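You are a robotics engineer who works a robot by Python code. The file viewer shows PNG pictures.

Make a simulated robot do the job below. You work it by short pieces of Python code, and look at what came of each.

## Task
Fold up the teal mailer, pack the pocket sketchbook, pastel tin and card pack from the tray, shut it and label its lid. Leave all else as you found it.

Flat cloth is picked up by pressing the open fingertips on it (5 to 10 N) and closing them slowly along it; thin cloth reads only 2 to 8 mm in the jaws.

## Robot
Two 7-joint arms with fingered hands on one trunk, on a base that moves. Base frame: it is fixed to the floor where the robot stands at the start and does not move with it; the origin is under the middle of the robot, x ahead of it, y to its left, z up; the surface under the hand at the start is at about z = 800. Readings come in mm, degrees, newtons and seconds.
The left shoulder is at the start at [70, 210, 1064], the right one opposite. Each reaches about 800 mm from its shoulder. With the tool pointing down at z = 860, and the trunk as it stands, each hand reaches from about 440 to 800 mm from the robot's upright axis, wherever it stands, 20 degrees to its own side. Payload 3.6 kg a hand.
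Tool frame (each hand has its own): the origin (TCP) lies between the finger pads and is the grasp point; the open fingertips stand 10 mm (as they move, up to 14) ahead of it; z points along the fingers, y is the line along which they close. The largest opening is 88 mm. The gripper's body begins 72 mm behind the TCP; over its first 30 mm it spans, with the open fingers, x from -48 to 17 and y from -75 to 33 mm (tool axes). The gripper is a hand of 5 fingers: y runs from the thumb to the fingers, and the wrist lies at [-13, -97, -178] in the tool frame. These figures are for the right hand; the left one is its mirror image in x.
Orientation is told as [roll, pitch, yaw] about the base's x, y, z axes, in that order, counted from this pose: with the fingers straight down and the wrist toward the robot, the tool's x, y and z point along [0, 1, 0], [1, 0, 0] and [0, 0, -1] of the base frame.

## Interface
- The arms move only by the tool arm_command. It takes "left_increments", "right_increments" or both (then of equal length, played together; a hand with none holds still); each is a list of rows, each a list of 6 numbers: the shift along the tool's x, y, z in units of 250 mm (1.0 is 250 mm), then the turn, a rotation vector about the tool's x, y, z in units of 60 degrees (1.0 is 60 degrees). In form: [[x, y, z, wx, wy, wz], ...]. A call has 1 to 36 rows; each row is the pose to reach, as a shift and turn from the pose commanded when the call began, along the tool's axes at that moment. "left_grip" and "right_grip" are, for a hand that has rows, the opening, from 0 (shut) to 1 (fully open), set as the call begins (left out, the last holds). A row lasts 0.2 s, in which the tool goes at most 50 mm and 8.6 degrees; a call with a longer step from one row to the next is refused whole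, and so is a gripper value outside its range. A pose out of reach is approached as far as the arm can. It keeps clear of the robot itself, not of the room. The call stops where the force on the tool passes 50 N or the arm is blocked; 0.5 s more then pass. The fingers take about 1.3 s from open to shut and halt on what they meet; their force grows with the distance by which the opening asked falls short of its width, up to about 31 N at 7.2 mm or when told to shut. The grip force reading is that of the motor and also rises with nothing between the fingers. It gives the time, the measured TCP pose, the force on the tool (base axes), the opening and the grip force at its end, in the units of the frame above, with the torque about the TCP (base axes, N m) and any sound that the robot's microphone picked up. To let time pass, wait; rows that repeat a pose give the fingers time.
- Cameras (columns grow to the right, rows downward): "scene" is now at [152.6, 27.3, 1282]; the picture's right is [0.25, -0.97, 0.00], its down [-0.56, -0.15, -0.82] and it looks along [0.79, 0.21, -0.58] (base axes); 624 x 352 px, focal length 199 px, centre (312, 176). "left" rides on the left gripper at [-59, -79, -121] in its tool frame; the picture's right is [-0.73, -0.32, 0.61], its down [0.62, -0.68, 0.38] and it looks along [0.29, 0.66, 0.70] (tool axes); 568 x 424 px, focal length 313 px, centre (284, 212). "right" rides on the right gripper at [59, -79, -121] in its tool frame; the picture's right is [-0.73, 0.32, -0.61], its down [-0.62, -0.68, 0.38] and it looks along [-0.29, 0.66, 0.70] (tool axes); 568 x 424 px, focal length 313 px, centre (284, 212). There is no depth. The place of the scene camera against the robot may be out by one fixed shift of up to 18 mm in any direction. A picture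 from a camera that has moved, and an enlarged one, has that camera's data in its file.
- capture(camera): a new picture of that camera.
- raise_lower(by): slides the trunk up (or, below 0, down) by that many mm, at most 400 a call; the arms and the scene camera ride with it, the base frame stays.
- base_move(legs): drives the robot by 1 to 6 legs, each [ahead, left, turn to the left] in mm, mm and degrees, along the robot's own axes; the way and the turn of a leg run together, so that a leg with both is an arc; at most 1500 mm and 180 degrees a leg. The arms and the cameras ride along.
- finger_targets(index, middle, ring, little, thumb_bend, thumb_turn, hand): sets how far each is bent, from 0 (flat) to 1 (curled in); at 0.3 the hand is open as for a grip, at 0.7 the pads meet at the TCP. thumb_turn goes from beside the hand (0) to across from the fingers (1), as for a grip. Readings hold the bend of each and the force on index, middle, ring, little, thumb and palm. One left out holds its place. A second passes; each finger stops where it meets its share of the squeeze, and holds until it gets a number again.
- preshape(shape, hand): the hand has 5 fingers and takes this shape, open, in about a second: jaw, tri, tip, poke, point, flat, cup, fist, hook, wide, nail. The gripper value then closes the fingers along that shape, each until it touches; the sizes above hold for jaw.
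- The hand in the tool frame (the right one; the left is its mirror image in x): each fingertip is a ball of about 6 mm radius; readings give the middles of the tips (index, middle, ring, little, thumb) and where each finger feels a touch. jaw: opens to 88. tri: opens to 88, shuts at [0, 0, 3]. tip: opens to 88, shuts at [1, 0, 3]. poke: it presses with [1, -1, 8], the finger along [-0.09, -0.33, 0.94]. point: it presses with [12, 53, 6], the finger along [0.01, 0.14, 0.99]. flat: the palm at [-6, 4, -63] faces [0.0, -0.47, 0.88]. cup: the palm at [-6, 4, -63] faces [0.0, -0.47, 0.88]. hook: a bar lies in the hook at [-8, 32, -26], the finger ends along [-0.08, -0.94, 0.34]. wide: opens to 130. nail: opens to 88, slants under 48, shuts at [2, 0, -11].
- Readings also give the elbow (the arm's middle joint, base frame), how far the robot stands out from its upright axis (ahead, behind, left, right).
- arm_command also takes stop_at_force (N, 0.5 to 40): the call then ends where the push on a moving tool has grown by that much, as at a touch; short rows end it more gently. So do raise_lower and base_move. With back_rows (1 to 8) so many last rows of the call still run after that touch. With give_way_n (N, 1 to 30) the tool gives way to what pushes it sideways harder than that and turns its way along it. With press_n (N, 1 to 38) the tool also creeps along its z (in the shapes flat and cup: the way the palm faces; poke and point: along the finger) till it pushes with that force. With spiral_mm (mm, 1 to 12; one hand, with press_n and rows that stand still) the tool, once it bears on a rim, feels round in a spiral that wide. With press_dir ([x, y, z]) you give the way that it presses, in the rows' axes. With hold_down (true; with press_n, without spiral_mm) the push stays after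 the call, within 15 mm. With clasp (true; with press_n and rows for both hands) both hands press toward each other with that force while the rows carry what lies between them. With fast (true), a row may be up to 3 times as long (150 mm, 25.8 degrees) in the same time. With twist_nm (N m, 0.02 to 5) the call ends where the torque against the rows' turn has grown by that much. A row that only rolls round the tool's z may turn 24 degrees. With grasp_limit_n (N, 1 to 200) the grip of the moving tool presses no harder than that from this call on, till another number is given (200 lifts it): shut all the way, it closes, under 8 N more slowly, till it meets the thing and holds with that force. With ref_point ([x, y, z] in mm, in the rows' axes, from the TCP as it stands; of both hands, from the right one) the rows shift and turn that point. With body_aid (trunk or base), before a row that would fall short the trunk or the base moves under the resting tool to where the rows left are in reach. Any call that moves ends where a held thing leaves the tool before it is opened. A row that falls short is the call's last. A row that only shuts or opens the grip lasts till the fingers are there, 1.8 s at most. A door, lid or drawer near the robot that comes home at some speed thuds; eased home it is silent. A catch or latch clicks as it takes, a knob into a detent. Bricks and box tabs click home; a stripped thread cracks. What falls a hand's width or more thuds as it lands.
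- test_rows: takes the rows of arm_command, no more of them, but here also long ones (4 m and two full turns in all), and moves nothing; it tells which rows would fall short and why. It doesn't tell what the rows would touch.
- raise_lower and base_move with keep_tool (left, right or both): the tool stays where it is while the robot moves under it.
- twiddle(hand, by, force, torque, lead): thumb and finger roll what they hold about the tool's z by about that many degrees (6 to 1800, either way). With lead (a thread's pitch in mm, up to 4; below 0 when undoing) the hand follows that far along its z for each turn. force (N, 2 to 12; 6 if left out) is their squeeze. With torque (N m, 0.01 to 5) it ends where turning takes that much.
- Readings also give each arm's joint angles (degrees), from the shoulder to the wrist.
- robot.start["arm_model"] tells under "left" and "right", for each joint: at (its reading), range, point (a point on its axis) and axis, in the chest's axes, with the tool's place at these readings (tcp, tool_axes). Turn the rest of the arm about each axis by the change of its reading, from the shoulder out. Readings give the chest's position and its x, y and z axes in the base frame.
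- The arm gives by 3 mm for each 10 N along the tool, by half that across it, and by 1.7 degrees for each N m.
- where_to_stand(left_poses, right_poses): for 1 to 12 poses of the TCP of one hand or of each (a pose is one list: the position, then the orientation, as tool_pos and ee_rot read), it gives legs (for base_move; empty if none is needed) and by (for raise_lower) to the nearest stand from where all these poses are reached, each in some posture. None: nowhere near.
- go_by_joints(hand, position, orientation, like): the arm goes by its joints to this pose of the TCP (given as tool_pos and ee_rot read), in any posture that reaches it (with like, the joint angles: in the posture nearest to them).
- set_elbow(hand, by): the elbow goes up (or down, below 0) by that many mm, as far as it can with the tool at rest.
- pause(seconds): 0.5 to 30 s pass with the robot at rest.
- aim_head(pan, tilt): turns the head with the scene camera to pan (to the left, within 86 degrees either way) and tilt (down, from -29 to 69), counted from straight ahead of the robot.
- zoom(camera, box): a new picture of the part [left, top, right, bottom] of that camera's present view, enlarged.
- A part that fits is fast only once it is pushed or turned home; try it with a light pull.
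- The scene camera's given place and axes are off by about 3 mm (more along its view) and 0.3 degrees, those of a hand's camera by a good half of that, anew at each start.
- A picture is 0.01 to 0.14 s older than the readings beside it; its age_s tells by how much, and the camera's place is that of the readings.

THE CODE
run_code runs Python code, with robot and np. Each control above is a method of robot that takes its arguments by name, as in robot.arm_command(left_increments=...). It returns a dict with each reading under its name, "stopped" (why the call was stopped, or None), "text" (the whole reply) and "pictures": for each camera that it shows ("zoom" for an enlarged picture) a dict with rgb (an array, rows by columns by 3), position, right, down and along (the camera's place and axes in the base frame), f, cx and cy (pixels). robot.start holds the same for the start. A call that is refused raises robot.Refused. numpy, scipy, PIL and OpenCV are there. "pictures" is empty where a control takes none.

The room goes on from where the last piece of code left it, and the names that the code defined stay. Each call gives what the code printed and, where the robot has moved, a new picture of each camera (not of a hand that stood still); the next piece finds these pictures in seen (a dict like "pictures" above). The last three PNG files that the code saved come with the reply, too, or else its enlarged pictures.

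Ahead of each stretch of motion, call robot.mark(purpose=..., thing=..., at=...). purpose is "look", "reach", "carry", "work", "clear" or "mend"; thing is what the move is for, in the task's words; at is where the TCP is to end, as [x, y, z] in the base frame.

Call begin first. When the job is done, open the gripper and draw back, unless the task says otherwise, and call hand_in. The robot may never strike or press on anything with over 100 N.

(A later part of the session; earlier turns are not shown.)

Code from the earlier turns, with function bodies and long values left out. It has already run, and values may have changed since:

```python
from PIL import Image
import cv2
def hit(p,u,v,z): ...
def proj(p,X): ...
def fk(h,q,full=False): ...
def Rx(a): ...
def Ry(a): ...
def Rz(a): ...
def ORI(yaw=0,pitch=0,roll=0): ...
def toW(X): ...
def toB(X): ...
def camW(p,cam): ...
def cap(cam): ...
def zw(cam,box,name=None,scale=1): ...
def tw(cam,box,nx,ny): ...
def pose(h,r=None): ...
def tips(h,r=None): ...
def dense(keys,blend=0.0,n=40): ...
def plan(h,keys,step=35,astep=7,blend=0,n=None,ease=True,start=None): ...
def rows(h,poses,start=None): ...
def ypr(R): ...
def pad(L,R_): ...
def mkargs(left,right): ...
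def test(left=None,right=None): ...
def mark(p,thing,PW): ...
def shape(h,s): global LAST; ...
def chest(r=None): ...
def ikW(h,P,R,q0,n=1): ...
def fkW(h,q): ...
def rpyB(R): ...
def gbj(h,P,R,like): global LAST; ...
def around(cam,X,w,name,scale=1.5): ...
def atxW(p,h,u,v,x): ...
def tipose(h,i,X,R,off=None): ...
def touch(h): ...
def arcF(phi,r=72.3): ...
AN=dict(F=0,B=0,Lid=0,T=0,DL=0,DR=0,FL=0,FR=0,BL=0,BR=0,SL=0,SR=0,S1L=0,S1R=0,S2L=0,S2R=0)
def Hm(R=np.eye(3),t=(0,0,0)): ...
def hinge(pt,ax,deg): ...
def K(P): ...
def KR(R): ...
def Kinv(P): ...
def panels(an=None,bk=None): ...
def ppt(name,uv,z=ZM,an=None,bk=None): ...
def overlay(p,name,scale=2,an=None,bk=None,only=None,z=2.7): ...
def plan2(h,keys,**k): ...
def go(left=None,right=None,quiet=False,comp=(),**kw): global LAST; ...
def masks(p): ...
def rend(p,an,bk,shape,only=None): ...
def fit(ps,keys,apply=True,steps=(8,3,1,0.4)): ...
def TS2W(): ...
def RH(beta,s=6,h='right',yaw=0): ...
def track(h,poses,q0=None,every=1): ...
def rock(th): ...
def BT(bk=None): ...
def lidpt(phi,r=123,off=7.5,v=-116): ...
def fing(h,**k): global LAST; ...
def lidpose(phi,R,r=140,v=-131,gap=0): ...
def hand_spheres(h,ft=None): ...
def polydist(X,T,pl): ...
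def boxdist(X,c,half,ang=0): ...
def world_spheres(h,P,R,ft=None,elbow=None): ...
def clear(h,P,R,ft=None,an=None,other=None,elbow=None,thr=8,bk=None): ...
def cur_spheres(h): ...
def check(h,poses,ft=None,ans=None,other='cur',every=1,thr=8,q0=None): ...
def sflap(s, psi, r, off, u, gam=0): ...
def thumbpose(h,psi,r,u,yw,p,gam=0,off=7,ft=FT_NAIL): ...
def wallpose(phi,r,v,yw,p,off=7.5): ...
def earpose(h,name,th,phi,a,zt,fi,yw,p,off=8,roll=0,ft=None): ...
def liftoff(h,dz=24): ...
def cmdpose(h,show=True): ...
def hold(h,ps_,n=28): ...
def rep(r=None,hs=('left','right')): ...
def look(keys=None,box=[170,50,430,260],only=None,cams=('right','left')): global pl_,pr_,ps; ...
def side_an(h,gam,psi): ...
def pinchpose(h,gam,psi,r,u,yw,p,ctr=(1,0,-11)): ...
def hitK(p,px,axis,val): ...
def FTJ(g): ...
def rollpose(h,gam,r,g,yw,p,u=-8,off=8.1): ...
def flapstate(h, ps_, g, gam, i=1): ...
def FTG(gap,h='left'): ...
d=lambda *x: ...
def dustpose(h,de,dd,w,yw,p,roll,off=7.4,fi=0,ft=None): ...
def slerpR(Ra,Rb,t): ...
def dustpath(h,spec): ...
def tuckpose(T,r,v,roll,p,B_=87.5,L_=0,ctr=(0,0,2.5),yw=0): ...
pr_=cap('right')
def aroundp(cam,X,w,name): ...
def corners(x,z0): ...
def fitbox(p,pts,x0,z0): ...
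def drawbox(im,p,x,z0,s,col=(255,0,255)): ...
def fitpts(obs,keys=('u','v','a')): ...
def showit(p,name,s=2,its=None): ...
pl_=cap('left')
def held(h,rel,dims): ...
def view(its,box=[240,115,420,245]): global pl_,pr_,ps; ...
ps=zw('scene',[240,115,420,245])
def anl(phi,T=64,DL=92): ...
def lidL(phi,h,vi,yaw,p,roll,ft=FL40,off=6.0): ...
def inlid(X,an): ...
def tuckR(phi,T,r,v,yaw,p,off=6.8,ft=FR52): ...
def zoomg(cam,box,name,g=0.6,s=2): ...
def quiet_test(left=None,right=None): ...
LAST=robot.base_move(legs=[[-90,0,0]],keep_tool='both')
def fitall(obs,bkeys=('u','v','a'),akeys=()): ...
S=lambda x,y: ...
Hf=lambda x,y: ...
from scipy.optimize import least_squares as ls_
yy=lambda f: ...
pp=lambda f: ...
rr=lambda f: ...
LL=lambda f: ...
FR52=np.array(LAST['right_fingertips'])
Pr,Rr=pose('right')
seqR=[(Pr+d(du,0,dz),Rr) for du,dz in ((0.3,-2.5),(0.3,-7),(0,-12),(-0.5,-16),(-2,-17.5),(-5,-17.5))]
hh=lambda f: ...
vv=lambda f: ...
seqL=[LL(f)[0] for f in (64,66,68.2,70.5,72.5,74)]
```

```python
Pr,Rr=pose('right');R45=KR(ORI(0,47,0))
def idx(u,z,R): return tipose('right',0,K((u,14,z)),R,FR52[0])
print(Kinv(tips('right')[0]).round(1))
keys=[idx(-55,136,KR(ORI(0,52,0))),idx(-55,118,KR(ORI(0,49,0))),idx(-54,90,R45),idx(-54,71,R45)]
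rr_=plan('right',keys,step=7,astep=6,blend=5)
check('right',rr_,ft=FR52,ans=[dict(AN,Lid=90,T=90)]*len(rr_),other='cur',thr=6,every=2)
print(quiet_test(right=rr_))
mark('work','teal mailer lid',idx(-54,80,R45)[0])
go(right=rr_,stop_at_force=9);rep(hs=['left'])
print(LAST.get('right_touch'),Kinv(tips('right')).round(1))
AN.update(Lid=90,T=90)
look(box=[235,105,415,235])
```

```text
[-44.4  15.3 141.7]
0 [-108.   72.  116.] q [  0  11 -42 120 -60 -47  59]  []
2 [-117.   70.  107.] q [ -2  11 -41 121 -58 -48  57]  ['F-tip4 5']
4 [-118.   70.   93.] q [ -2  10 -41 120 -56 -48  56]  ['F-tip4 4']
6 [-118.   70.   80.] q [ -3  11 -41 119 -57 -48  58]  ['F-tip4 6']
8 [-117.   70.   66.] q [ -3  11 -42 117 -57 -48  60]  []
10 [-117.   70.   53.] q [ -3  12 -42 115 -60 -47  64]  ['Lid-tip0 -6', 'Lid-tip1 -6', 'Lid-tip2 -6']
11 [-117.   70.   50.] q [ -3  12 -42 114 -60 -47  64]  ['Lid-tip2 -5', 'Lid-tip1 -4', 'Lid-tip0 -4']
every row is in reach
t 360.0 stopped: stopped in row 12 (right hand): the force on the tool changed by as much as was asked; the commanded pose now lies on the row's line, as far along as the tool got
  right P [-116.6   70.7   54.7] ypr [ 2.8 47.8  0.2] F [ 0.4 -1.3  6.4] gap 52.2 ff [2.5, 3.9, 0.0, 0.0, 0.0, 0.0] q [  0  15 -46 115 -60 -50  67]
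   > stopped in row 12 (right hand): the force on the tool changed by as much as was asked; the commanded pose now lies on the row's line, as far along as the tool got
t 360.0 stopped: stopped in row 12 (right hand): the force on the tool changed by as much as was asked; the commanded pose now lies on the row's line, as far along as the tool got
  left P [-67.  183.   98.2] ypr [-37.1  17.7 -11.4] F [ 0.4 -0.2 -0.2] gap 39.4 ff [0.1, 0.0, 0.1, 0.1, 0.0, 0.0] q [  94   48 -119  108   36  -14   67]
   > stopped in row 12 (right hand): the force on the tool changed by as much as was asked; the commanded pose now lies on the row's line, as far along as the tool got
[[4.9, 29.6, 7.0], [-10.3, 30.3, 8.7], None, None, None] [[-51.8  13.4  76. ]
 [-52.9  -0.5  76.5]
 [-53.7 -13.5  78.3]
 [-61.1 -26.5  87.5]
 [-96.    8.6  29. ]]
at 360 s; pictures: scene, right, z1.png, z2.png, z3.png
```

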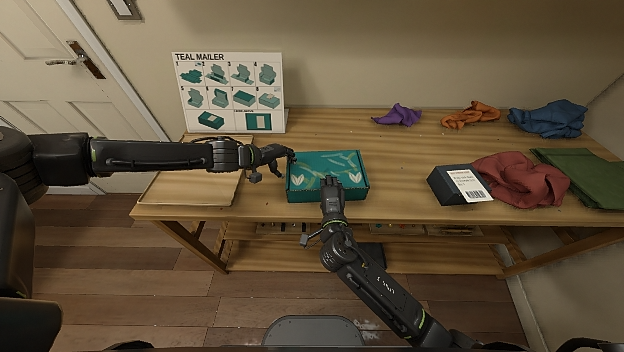

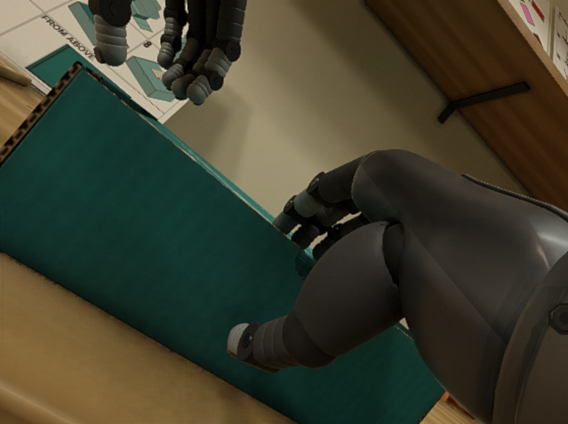

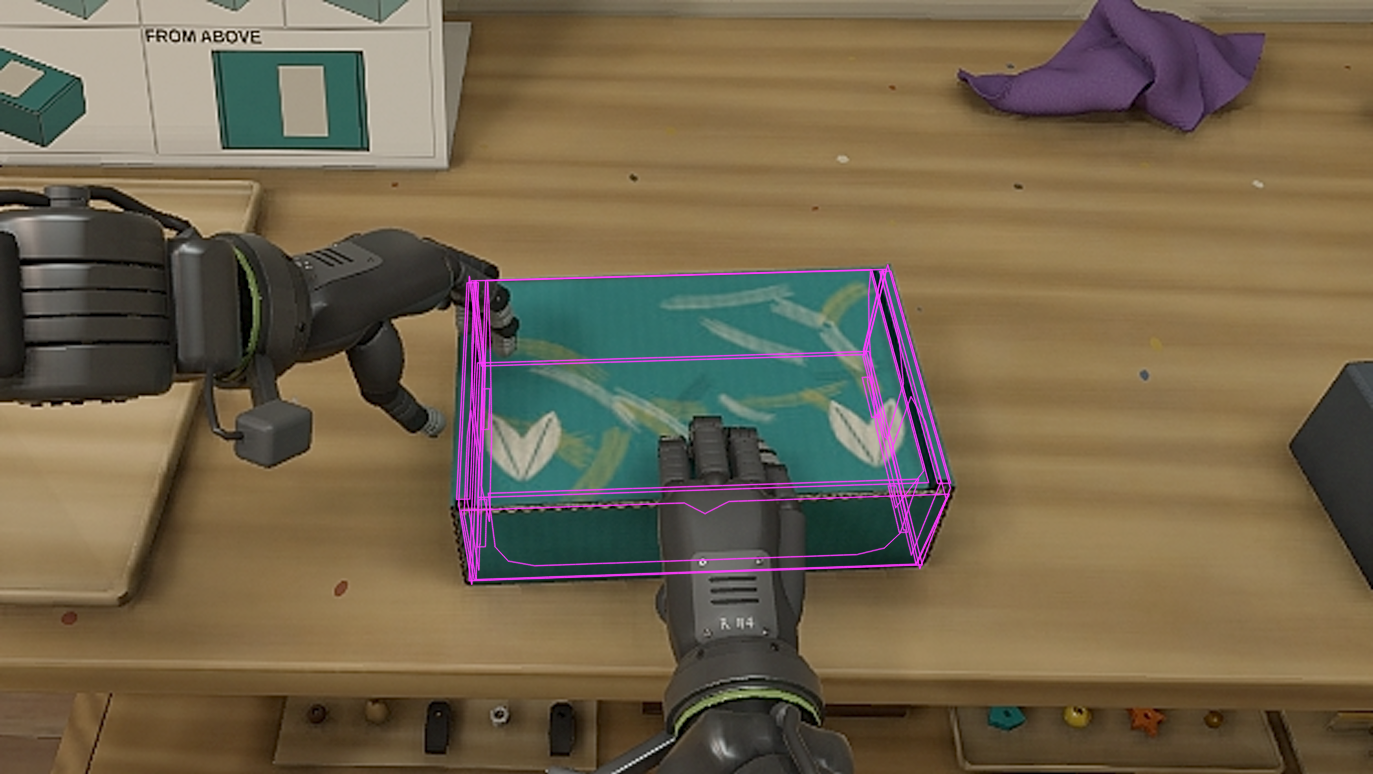

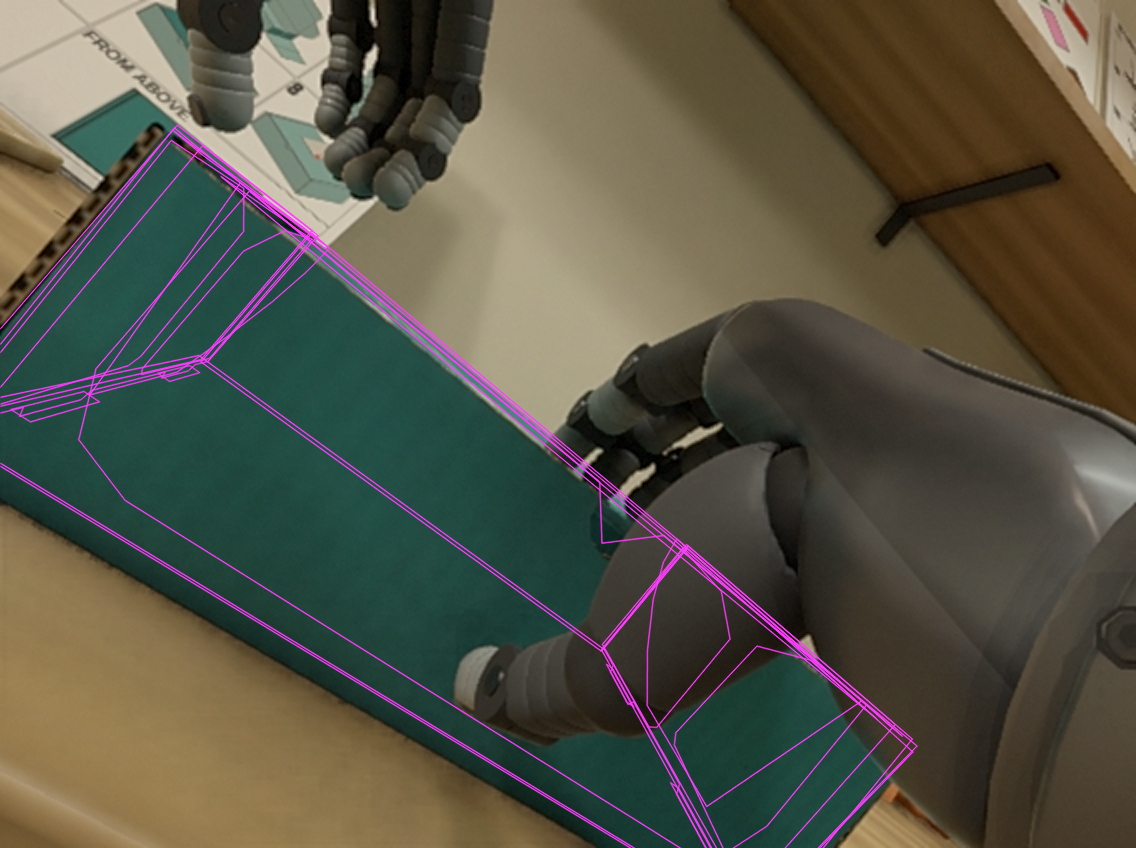

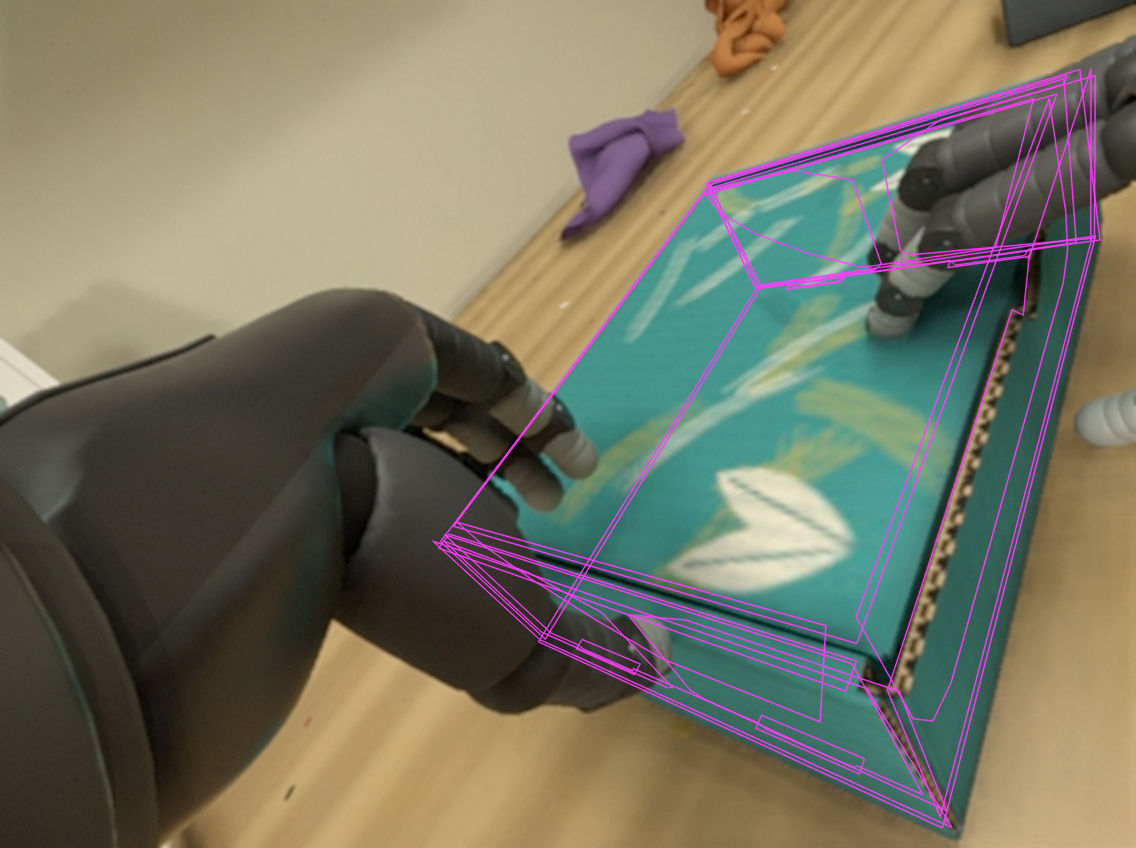

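```python
Pr,Rr=pose('right')
mark('clear','teal mailer lid',Pr+d(-22,0,34))
go(right=[(Pr+d(0,0,4),Rr),(Pr+d(-3,0,14),Rr),(Pr+d(-12,0,27),Rr),(Pr+d(-18,0,33),Rr)],comp=['right'])
zoomg('scene',[270,135,390,215],'a1.png',0.8);zoomg('left',[270,60,568,424],'a2.png',0.8);zoomg('scene',[420,155,510,212],'a3.png',0.8)
```

```text
cmd offset right [-0.6  1.2 -2.7]
t 361.2 stopped: None
  right P [-134.5   69.8   88.5] ypr [ 3.5 46.9  0.2] F [-0.2  0.6  0.3] gap 52.0 ff [0.0, 0.1, 0.0, 0.1, 0.1, 0.0] q [ -1  16 -46 124 -55 -55  59]
at 361 s; pictures: scene, right, a1.png, a2.png, a3.png
```

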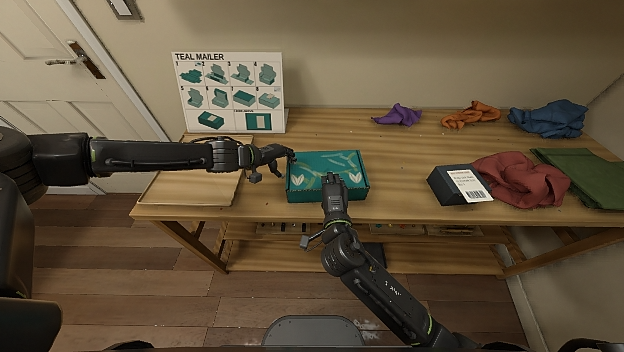

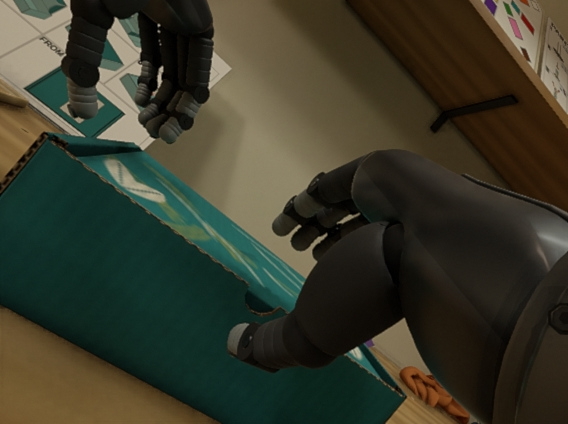

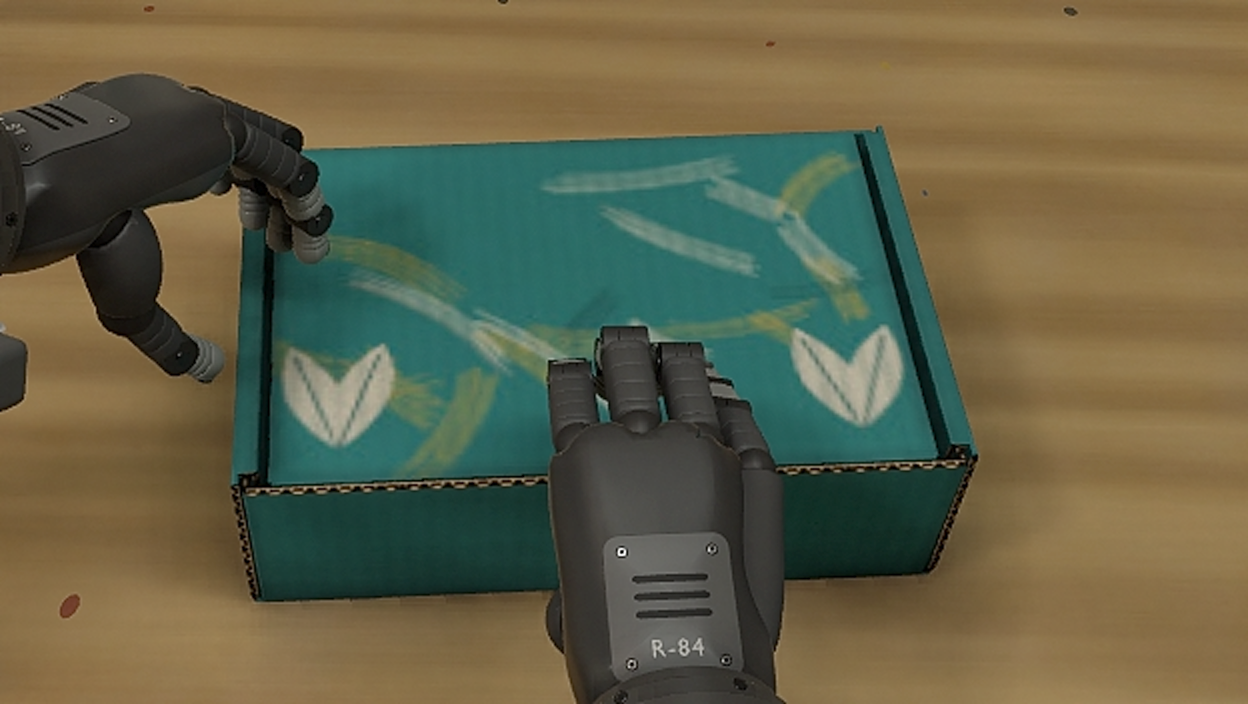

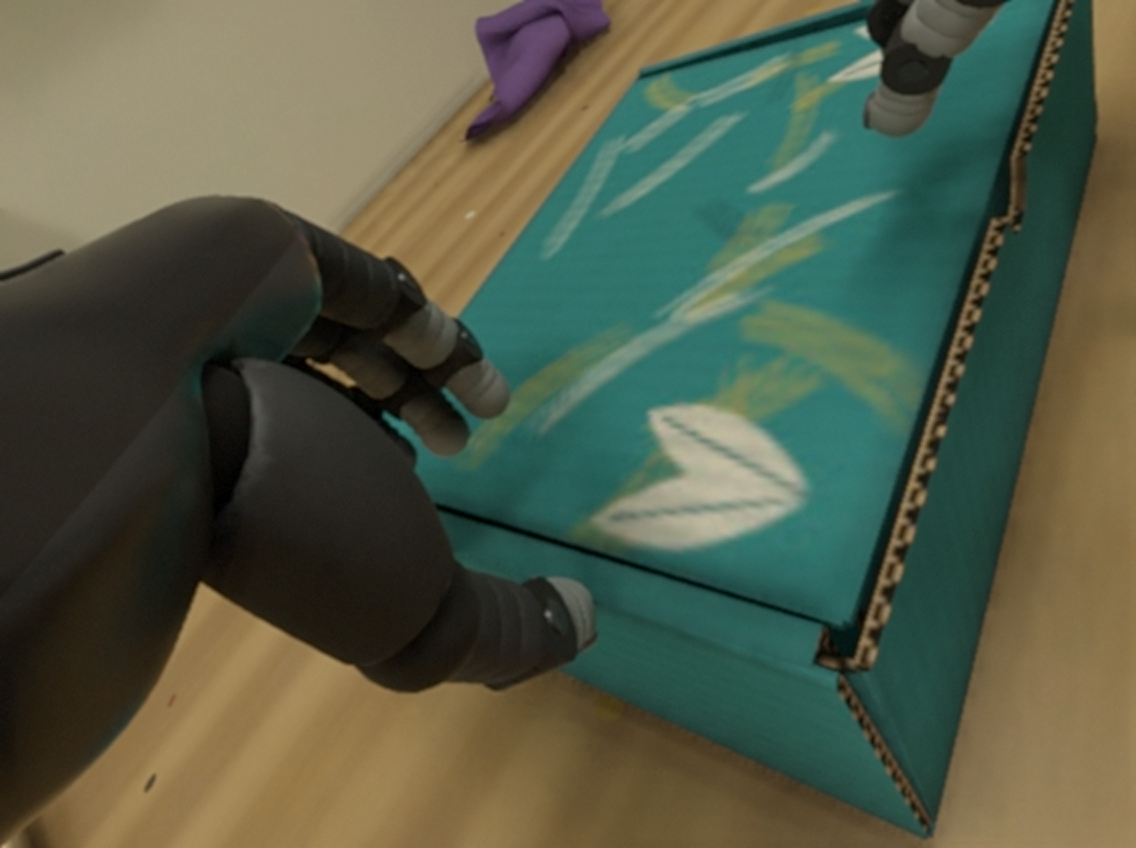

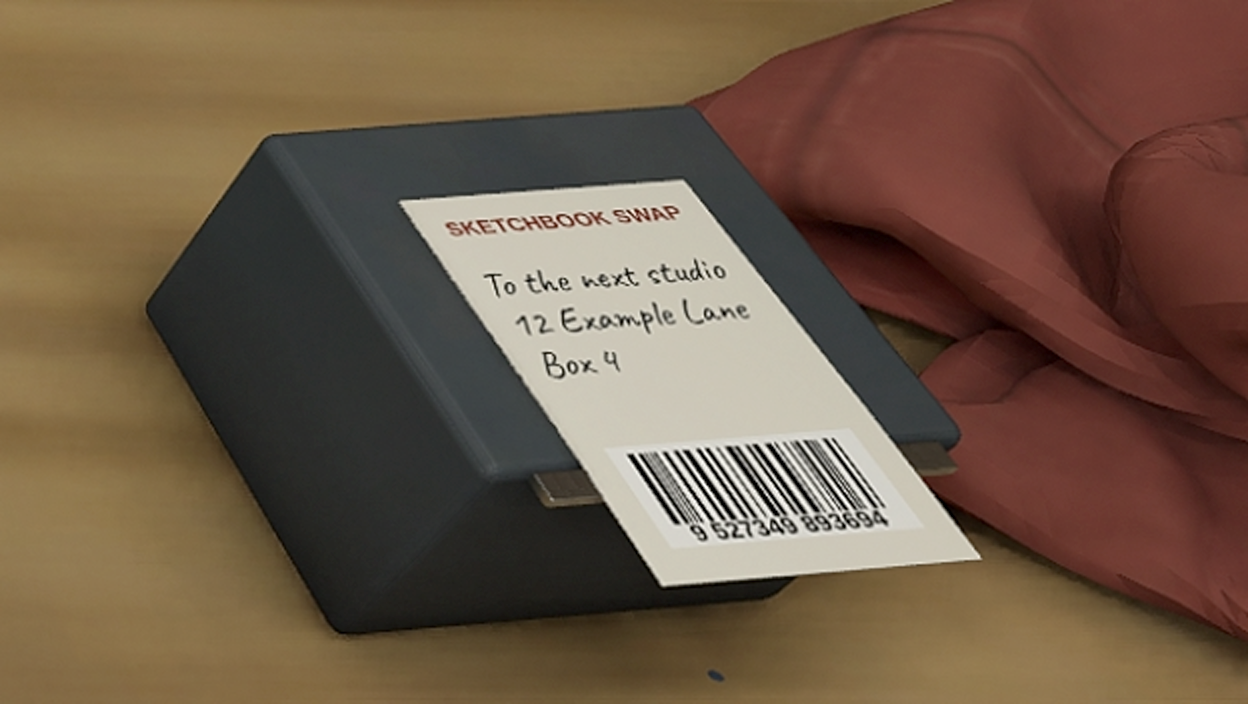

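```python
pL=zw('scene',[420,155,510,212])
LW,LH=76.0,115.8
def lcorn(x):
    R=Rz(x[3])@Ry(x[4] if len(x)>4 else 0)@Rx(x[5] if len(x)>5 else 0)
    return np.array([np.array(x[:3])+R@np.array([a*LH/2,b*LW/2,0]) for a,b in ((1,1),(1,-1),(-1,-1),(-1,1))])
px=np.array([(399,201),(684,179),(981,559),(663,587)])/2
s=ls_(lambda x:(proj(pL,lcorn(x))-px).ravel(),[-98,-359,72,6]);print(s.x.round(1),s.fun.round(1))
s2=ls_(lambda x:(proj(pL,lcorn(x))-px).ravel(),[-98,-359,72,6,0,0]);print(s2.x.round(1),s2.fun.round(1))
LAB=s.x.copy();print(lcorn(LAB).round(1))
for nm,p_,z in (('lip L',(543,500),LAB[2]-2),('lip R',(956,468),LAB[2]-2),('disp FL top',(492,477),LAB[2]-1),('disp FR top',(958,438),LAB[2]-1),('disp FL bot',(340,632),0),('disp BL bot',(147,308),0),('disp BL top',(268,136),LAB[2]-1)):
    print(nm,hit(pL,p_[0]/2,p_[1]/2,z).round(1))
pB=zw('scene',[270,135,390,215]);pl_=cap('left');pr_=cap('right')
fitall([(pB,(-80,124,0),Hf(255,601)),(pB,(-80,-124,0),Hf(931,572)),(pB,(-81,124,75),Hf(233,487)),(pB,(-81,-124,75),Hf(977,457)),(pB,(80.5,-124,75),Hf(881,127))])
# lid print corners
for nm,p_ in (('lid FL',(270,484)),('lid FR',(937,459)),('lid BR',(854,133))):
    print(nm,[Kinv(hit(pB,p_[0]/2,p_[1]/2,z)).round(1) for z in (70,75)])
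```

```text
[ -99.5 -359.4   72.4    5.7] [ 0.3 -0.9 -1.   0.7  0.2  1.   0.5 -0.9]
[-9.800e+01 -3.614e+02  7.040e+01  5.800e+00 -3.000e-01 -9.000e-01] [ 0.3  0.1 -0.3 -0.1  0.2  0.1 -0.2 -0.1]
[[ -45.6 -315.9   72.4]
 [ -38.1 -391.5   72.4]
 [-153.3 -403.    72.4]
 [-160.9 -327.3   72.4]]
lip L [-136.7 -312.2   70.4]
lip R [-126.2 -413.8   70.4]
disp FL top [-131.  -302.4   71.4]
disp FR top [-118.2 -418.1   71.4]
disp FL bot [-130.1 -303.4    0. ]
disp BL bot [ -24.2 -291.3    0. ]
disp BL top [ -23.3 -291.4   71.4]
{'u': -39.6, 'v': 66.9, 'a': 3.6} {} [-0.2  0.6 -0.2  1.   0.2 -0.7  0.2 -0.4 -0.1 -0.8]
lid FL [array([-77.7, 112.5,  70. ]), array([-81.3, 112. ,  75. ])]
lid FR [array([ -78.1, -112. ,   70. ]), array([ -81.7, -110.1,   75. ])]
lid BR [array([  81.7, -114.5,   70. ]), array([  76.4, -112.6,   75. ])]
at 361 s; pictures: 804_zoom.png, 805_zoom.png
```

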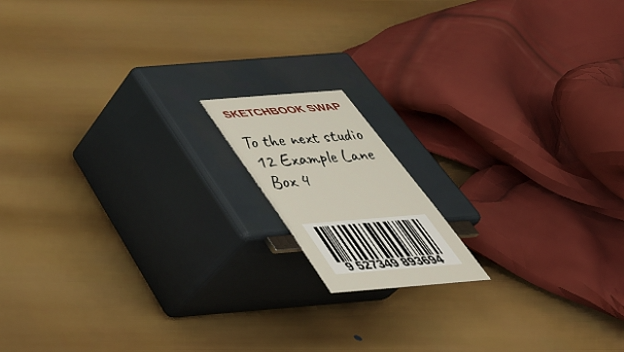

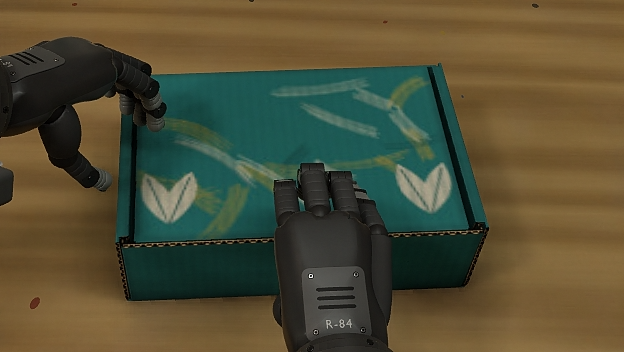

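```python
LAB[2]=71.8
Rl=Rz(LAB[3]);eL=np.array(LAB[:3])+Rl@np.array([-LH/2,0,0])
for p in (90,85):
    Rg=ORI(LAB[3],p,0)
    Pg=eL+Rl@np.array([9,2,0]);Ppre=Pg+Rl@np.array([-34,0,0])
    rG=plan('right',[((-170,-20,98),ORI(4,56,0)),((-200,-250,85),ORI(5,80,0)),(Ppre+Rl@np.array([-12,15,2]),Rg),(Ppre,Rg)],step=40,astep=6,blend=30)
    print(p,len(rG));check('right',rG+[(Pg,Rg)],ft=FTG(30,'right'),ans=[dict(AN,Lid=90)]*30,other='cur',thr=15)
    print(quiet_test(right=rG+[(Pg,Rg)]))
print([ (j['range']) for j in robot.start['arm_model']['right']['joints']] if 'joints' in robot.start['arm_model']['right'] else robot.start['arm_model']['right'].keys())
```

```text
90 13
0 [-142.   51.   91.] q [ -8  14 -40 125 -57 -47  57]  []
1 [-156.   16.   94.] q [-13  21 -37 129 -62 -43  65]  []
2 [-168.  -19.   97.] q [-17  28 -34 131 -69 -41  77]  []
3 [-175.  -56.   96.] q [-20  37 -31 131 -79 -41  93]  []
4 [-180.  -93.   94.] q [-22  45 -30 129 -89 -45 110]  []
5 [-184. -130.   92.] q [-25  52 -28 125 -97 -51 124]  []
6 [-189. -167.   90.] q [ -28   56  -25  121 -104  -56  136]  []
7 [-194. -204.   88.] q [ -32   58  -21  115 -111  -61  147]  []
8 [-198. -241.   85.] q [ -34   58  -17  108 -117  -65  157]  []
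9 [-199. -278.   82.] q [ -34   57  -14  100 -122  -69  166]  []
10 [-197. -316.   78.] q [ -27   61  -22   91 -119  -79  172]  []
11 [-192. -352.   74.] q [ -25   62  -23   87 -116  -81  172] ERR 19 []
12 [-182. -366.   72.] q [ -22   63  -26   85 -114  -81  172] ERR 25 []
13 [-148. -362.   72.] q [  -9   64  -37   81 -111  -81  172] ERR 23 ['disp-tip4 12', 'label-tip4 14', 'label-tip0 15', 'label-tip2 15']
right hand would fall short: row 12, 13, 14 (row 12: joint 6, 7 at its end (1 is at the shoulder); short by 33.0 mm and 3.0 degrees; another posture of the arm reaches the last pose; with body_aid the
85 13
0 [-142.   51.   91.] q [ -8  14 -40 125 -57 -47  57]  []
1 [-156.   16.   94.] q [-13  21 -37 129 -62 -43  65]  []
2 [-168.  -19.   97.] q [-17  28 -34 131 -69 -41  77]  []
3 [-175.  -56.   96.] q [-20  37 -31 131 -79 -41  93]  []
4 [-180.  -93.   94.] q [-22  45 -30 129 -89 -45 110]  []
5 [-184. -130.   92.] q [-25  52 -28 125 -97 -51 124]  []
6 [-189. -167.   90.] q [ -28   56  -25  121 -104  -56  136]  []
7 [-194. -204.   88.] q [ -32   58  -21  115 -111  -61  147]  []
8 [-198. -241.   85.] q [ -34   58  -17  109 -116  -65  157]  []
9 [-199. -278.   82.] q [ -35   58  -13  102 -120  -68  166]  []
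10 [-197. -316.   78.] q [ -32   61  -16   94 -119  -74  172]  []
11 [-192. -352.   74.] q [ -25   67  -27   88 -112  -81  172] ERR 12 []
12 [-182. -366.   72.] q [ -22   68  -30   86 -110  -81  172] ERR 17 []
13 [-148. -362.   72.] q [  -6   69  -45   83 -106  -81  172] ERR 16 ['disp-tip4 14', 'label-tip4 14', 'label-tip0 14', 'label-tip1 14']
right hand would fall short: row 12, 13, 14 (row 12: joint 6, 7 at its end (1 is at the shoulder); short by 21.0 mm and 1.0 degrees; another posture of the arm reaches the last pose; with body_aid the
dict_keys(['at', 'range', 'point', 'axis', 'slides', 'tcp', 'tool_axes'])
at 361 s; pictures: scene
```

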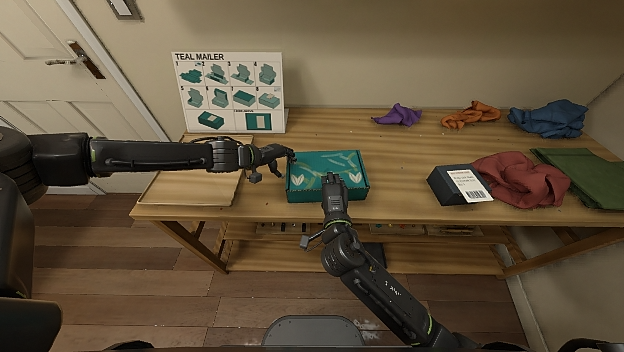

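```python
print(robot.start['arm_model']['right']['range'])
qn=np.array(LAST['right_joint angles'])
for dz in (0,80,150):
  for dy in (0,-12,-25):
    out=[]
    for p in (90,82):
        Rg=ORI(LAB[3]+dy,p,0);q=qn
        for t in np.linspace(0.2,1,5):
            q,e,el=ikW('right',pose('right')[0]*(1-t)+(Pg+[-34,0,dz])*t,slerpR(pose('right')[1],Rg,t),q)
        q2,e2,el=ikW('right',Pg+[0,0,dz],Rg,q)
        out.append('p%d %s e%.0f/%.0f'%(p,q.astype(int),e,e2))
    Rp=KR(Ry(-70)@ORI(dy,0,0)) ; Rp=KR(Ry(20)@ORI(dy,90,0))
    q,e,el=ikW('right',K((-42,-20,112+dz)),Rp,qn)
    print(dz,dy,out,'place',q.astype(int),round(e))
```

```text
[[-66.0, 170.0], [-23.0, 147.0], [-147.0, 147.0], [2.0, 144.0], [-164.0, 164.0], [-81.0, 81.0], [-172.0, 172.0]]
0 0 ['p90 [ -22   63  -26   85 -115  -81  172] e23/23', 'p82 [ -21   71  -34   88 -107  -81  172] e12/12'] place [  4  18 -44 109 -90 -44  96] 0
0 -12 ['p90 [ -25   50  -12   83 -123  -75  172] e0/0', 'p82 [ -32   53   -7   91 -118  -67  168] e0/0'] place [  2  10 -42 105 -95 -50  87] 0
0 -25 ['p90 [ -26   38   -2   88 -124  -68  160] e0/0', 'p82 [ -31   42   -1   96 -115  -61  154] e0/0'] place [   2    1  -41   99 -104  -58   81] 0
80 0 ['p90 [ -40   73   -8   97 -109  -81  172] e9/8', 'p82 [ -59   81    4  101 -101  -81  172] e2/2'] place [  6  16 -40 121 -71 -42  72] 0
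80 -12 ['p90 [ -39   53    6  101 -119  -65  167] e0/0', 'p82 [ -46   54   13  108 -113  -56  164] e0/0'] place [  5   8 -41 118 -81 -49  66] 0
80 -25 ['p90 [ -35   42    8  106 -116  -59  152] e0/0', 'p82 [ -40   42   13  113 -108  -50  146] e0/0'] place [  5   0 -42 111 -92 -57  63] 0
150 0 ['p90 [ -66   73   25  108 -106  -75  172] e7/2', 'p82 [ -66   64   33  114 -109  -57  172] e12/5'] place [ 11  12 -37 129 -54 -46  52] 0
150 -12 ['p90 [ -47   51   23  114 -115  -53  165] e0/0', 'p82 [ -51   48   30  119 -112  -41  163] e0/0'] place [ 11   5 -40 125 -67 -52  48] 0
150 -25 ['p90 [ -39   41   20  119 -109  -48  146] e0/0', 'p82 [ -39   34   27  124 -103  -32  139] e0/0'] place [ 11  -3 -42 119 -82 -58  46] 0
at 361 s; pictures: none, as the robot has not moved
```

```python
DY=-22
Rg=ORI(LAB[3]+DY,90,0)
Pg=eL+Rl@np.array([10.5,1,0]);Ppre=Pg-30*Rg[:,2]
rG=plan('right',[((-170,-20,98),ORI(0,56,0)),((-200,-235,85),ORI(-12,80,0)),(Ppre-14*Rg[:,2]+[0,10,2],Rg),(Ppre,Rg)],step=40,astep=6,blend=30)
check('right',rG+[(Pg,Rg)],ft=FTG(26,'right'),ans=[dict(AN,Lid=90)]*30,other='cur',thr=15,every=2)
tt=quiet_test(right=rG+[(Pg,Rg)]);print(tt)
if 'every row' in tt:
    mark('reach','label',Pg)
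    go(right=rG,right_grip=0.3,comp=['right']);print(LAST['right_fingertips']);cmdpose('right')
    def showlab(p,name,C,s=2,g=0.8):
        im=cv2.resize(np.ascontiguousarray(p['rgb']),None,fx=s,fy=s,interpolation=cv2.INTER_CUBIC);im=np.clip(255*(im/255.)**g,0,255).astype(np.uint8)
        for Ci,col in zip(C,((255,0,255),(0,255,255),(255,255,0))):
            cv2.polylines(im,[np.round((proj(p,Ci)*s-0.5)*8).astype(np.int32)],True,col,1,cv2.LINE_AA,3)
        Image.fromarray(im).save(name)
    pr_=cap('right');showlab(pr_,'a1.png',[lcorn(LAB)]);pL=zw('scene',[420,155,520,218]);showlab(pL,'a2.png',[lcorn(LAB)])
```

```text
0 [-143.   49.   91.] q [ -8  13 -40 125 -58 -47  57]  []
2 [-169.  -25.   97.] q [-18  25 -33 131 -74 -43  77]  []
4 [-182. -104.   93.] q [-26  35 -26 127 -93 -47 105]  []
6 [-193. -183.   88.] q [ -32   40  -17  120 -108  -55  127]  []
8 [-197. -262.   82.] q [ -34   40   -9  108 -118  -62  145]  []
10 [-186. -340.   74.] q [ -27   39   -4   92 -124  -68  160]  []
12 [-147. -363.   72.] q [ -18   42   -9   83 -122  -68  162]  ['disp-tip4 11', 'label-tip4 12', 'label-tip0 13', 'label-tip2 13']
every row is in reach
cmd offset right [-0.1 -0.4 -0.2]
t 364.8 stopped: None
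  right P [-179.5 -356.3   70. ] ypr [-86.6  89.7  69.9] F [-1.   0.5 -0.1] gap 26.6 ff [0.0, 0.1, 0.0, 0.1, 0.0, 0.0] q [ -25   44   -9   88 -119  -73  159]
[[5.2, 19.1, 3.4], [-8.6, 18.6, 2.7], [-23.3, 18.8, 0.7], [-36.1, 21.0, -9.8], [0.0, -20.8, 1.8]]
cmd offset right [1.4 1.7 1.3]
at 365 s; pictures: scene, right, a1.png, a2.png
```

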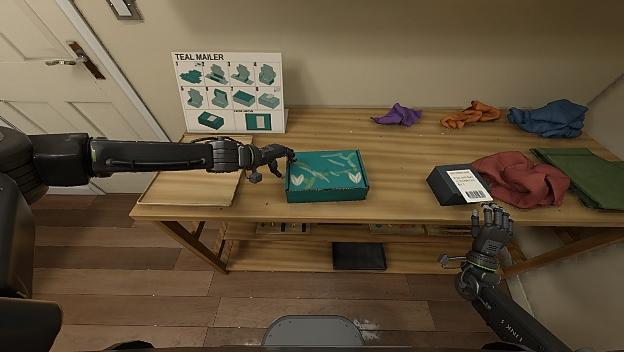

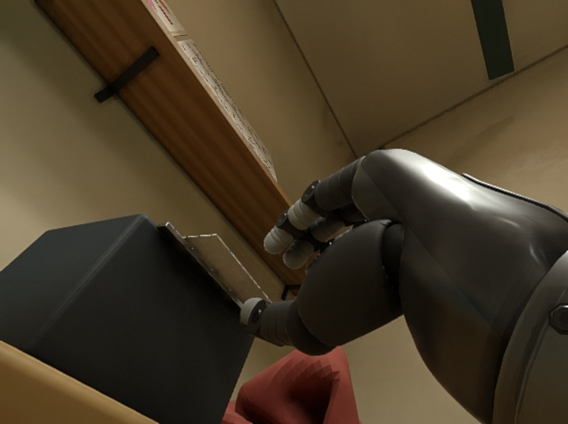

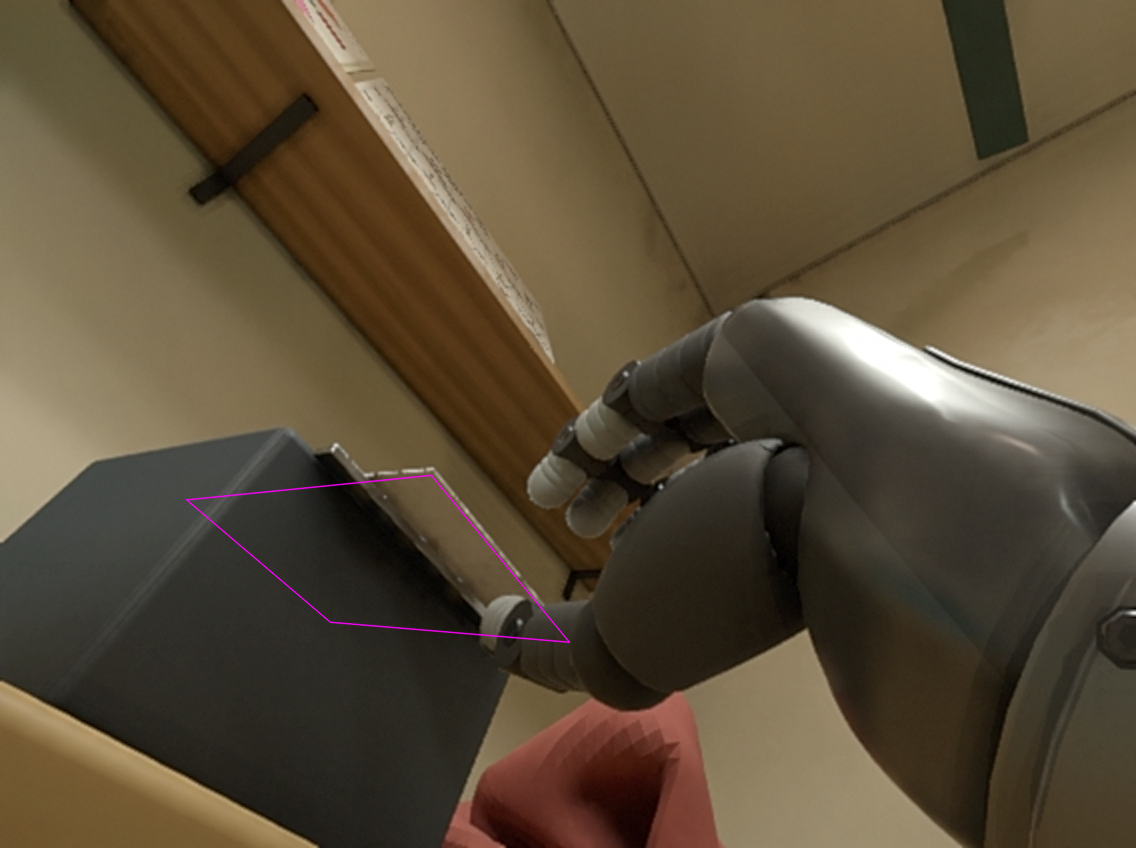

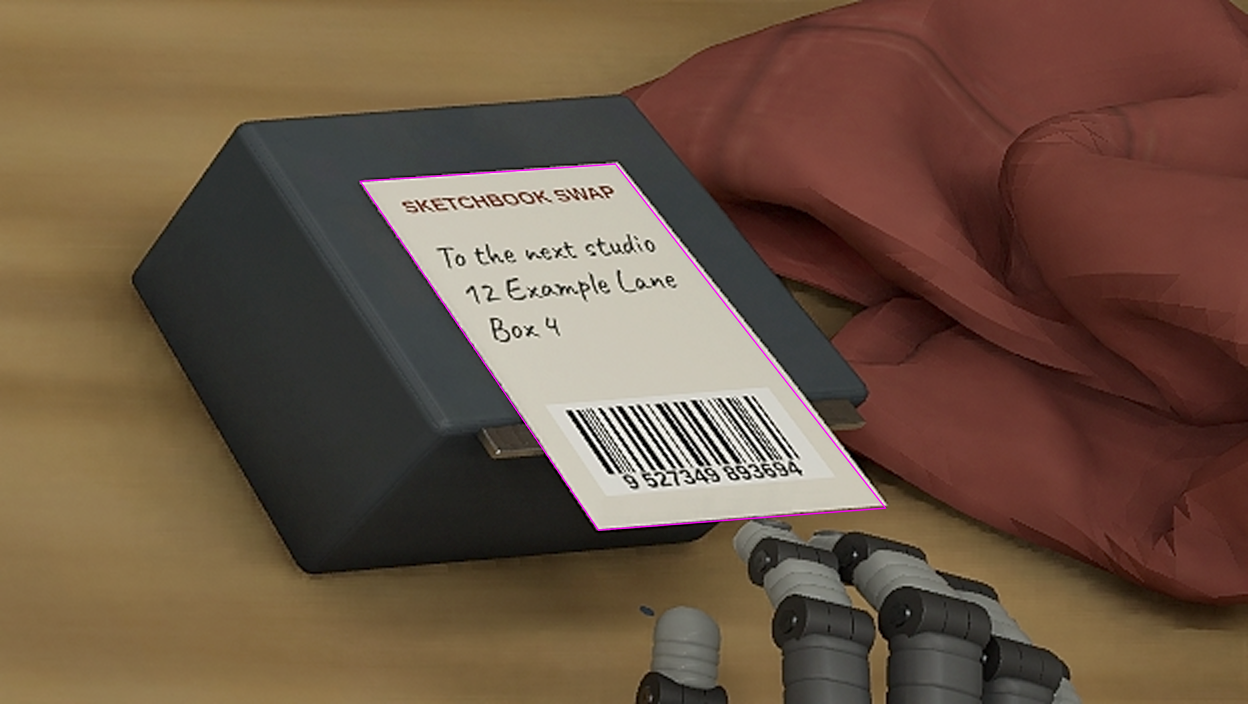

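```python
LAB[2]=72.5;eL=np.array(LAB[:3])+Rl@np.array([-LH/2,0,0]);Pg=eL+Rl@np.array([10.5,1,0.3])
go(right=plan('right',[(Pg,Rg)],step=12),comp=['right'])
P0,R0_=pose('right');print((Rl.T@(P0-eL)).round(1),((tips('right')-eL)@Rl).round(1))
e=Pg-P0
if np.linalg.norm(e)<4.5 and np.linalg.norm(LAST['right_wrist_force'])<2:
    go(right=[(Pg,Rg)]*5,right_grip=0.0,grasp_limit_n=12)
    print(LAST['right_fingertips'],LAST['right_finger_force'],LAST.get('right_touch'));print(((tips('right')-eL)@Rl).round(1))
pr_=cap('right');showlab(pr_,'a1.png',[lcorn(LAB)]);pL=zw('scene',[420,155,520,218]);showlab(pL,'a2.png',[lcorn(LAB)])
```

```text
cmd offset right [1.4 1.7 1.3]
t 366.0 stopped: None
  right P [-146.3 -362.3   73.3] ypr [170.6  89.6 173.1] F [-0.1 -1.3  0.4] gap 26.6 ff [0.1, 0.0, 0.0, 0.1, 0.0, 0.0] q [ -17   44  -12   83 -119  -71  161]
[11.1  1.8  0.8] [[ 16.    5.4  19.9]
 [ 10.2  -7.2  19.4]
 [  2.9 -20.   19.6]
 [-11.7 -28.   21.7]
 [ 12.9   1.1 -20. ]]
t 367.5 stopped: None
  right P [-146.6 -362.5   73.6] ypr [ 59.8  89.8 -75.9] F [-0.4 -0.8  3.8] gap 0.1 ff [2.0, 1.7, 0.4, 0.0, 0.1, 0.0] q [ -18   45  -11   84 -119  -70  161]
[[4.9, 7.0, 3.9], [-8.7, 7.0, 3.4], [-23.9, 6.7, 0.5], [-35.6, 2.7, -9.9], [0.0, -5.3, 2.0]] 11.2 [[4.9, 2.5, 4.7], [-10.1, 1.8, 4.3], [-23.3, 3.0, 0.5], None, None]
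[[ 16.2   4.8   8.1]
 [ 10.6  -7.7   8.1]
 [  2.3 -20.7   7.9]
 [-11.7 -27.7   3.9]
 [ 12.5   0.9  -4.2]]
at 367 s; pictures: scene, right, a1.png, a2.png
```

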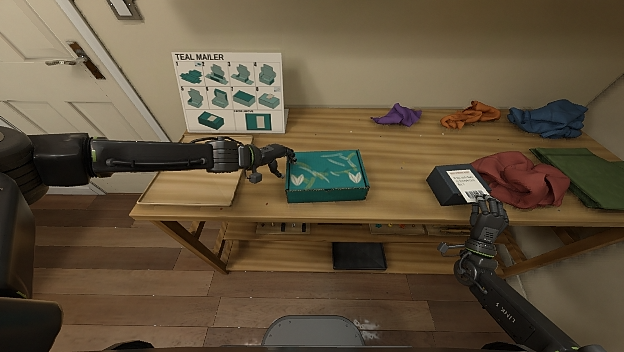

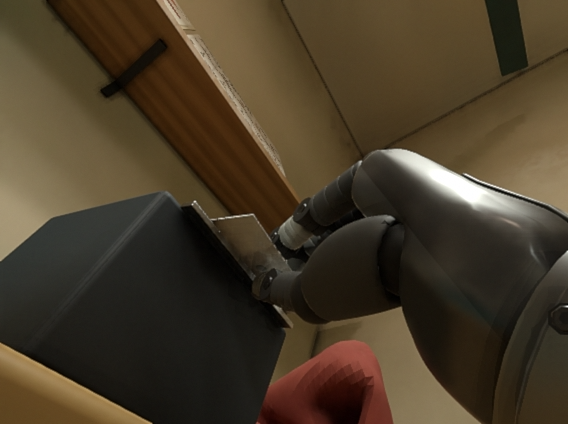

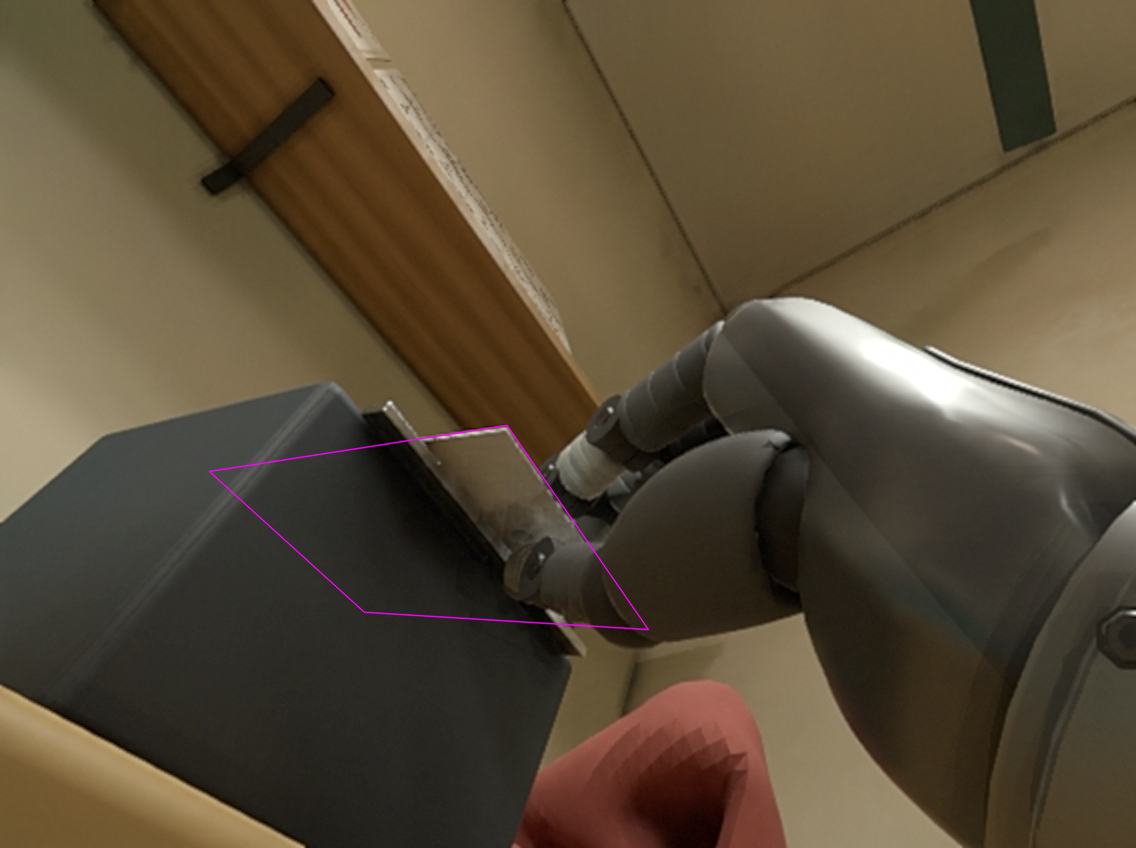

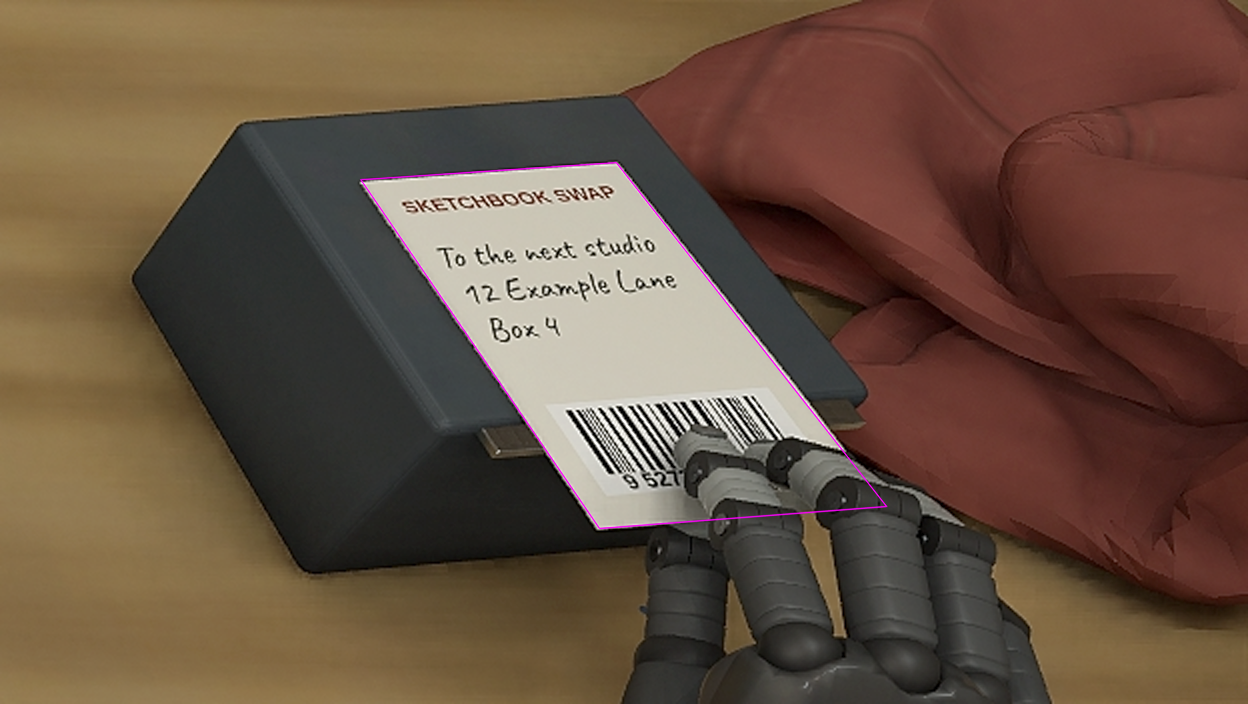

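```python
P0,R0_=pose('right')
go(right=[(P0+[0,0,1.2],R0_)]+[(P0+[0,0,2.2],R0_)]*3,right_grip=0.0,grasp_limit_n=20)
print(LAST['right_fingertips'],LAST['right_finger_force'],LAST.get('right_touch'));print(((tips('right')-eL)@Rl).round(1))
zoomg('right',[180,190,340,330],'a1.png');pL=zw('scene',[420,155,520,218]);showlab(pL,'a2.png',[lcorn(LAB)])
```

```text
t 368.4 stopped: None
  right P [-147.6 -363.4   75.3] ypr [ 44.7  89.8 -60.9] F [-0.3  0.2  1.3] gap 0.1 ff [10.7, 6.4, 1.5, 0.0, 17.8, 0.1] q [ -18   45  -11   84 -119  -70  161]
[[5.9, 4.2, 3.3], [-10.4, 4.0, 3.1], [-23.2, 5.3, 0.1], [-35.6, 0.6, -9.9], [0.7, -3.3, 1.0]] 20.0 [[5.5, 1.0, 2.9], [-10.9, 0.4, 4.4], [-23.0, 0.6, 0.3], None, [0.7, 1.2, 0.6]]
[[ 14.9   5.    7. ]
 [  8.6 -10.    6.8]
 [  1.1 -20.8   8.2]
 [-12.8 -28.6   3.5]
 [ 10.8   1.   -0.5]]
at 368 s; pictures: scene, right, a1.png, a2.png
```

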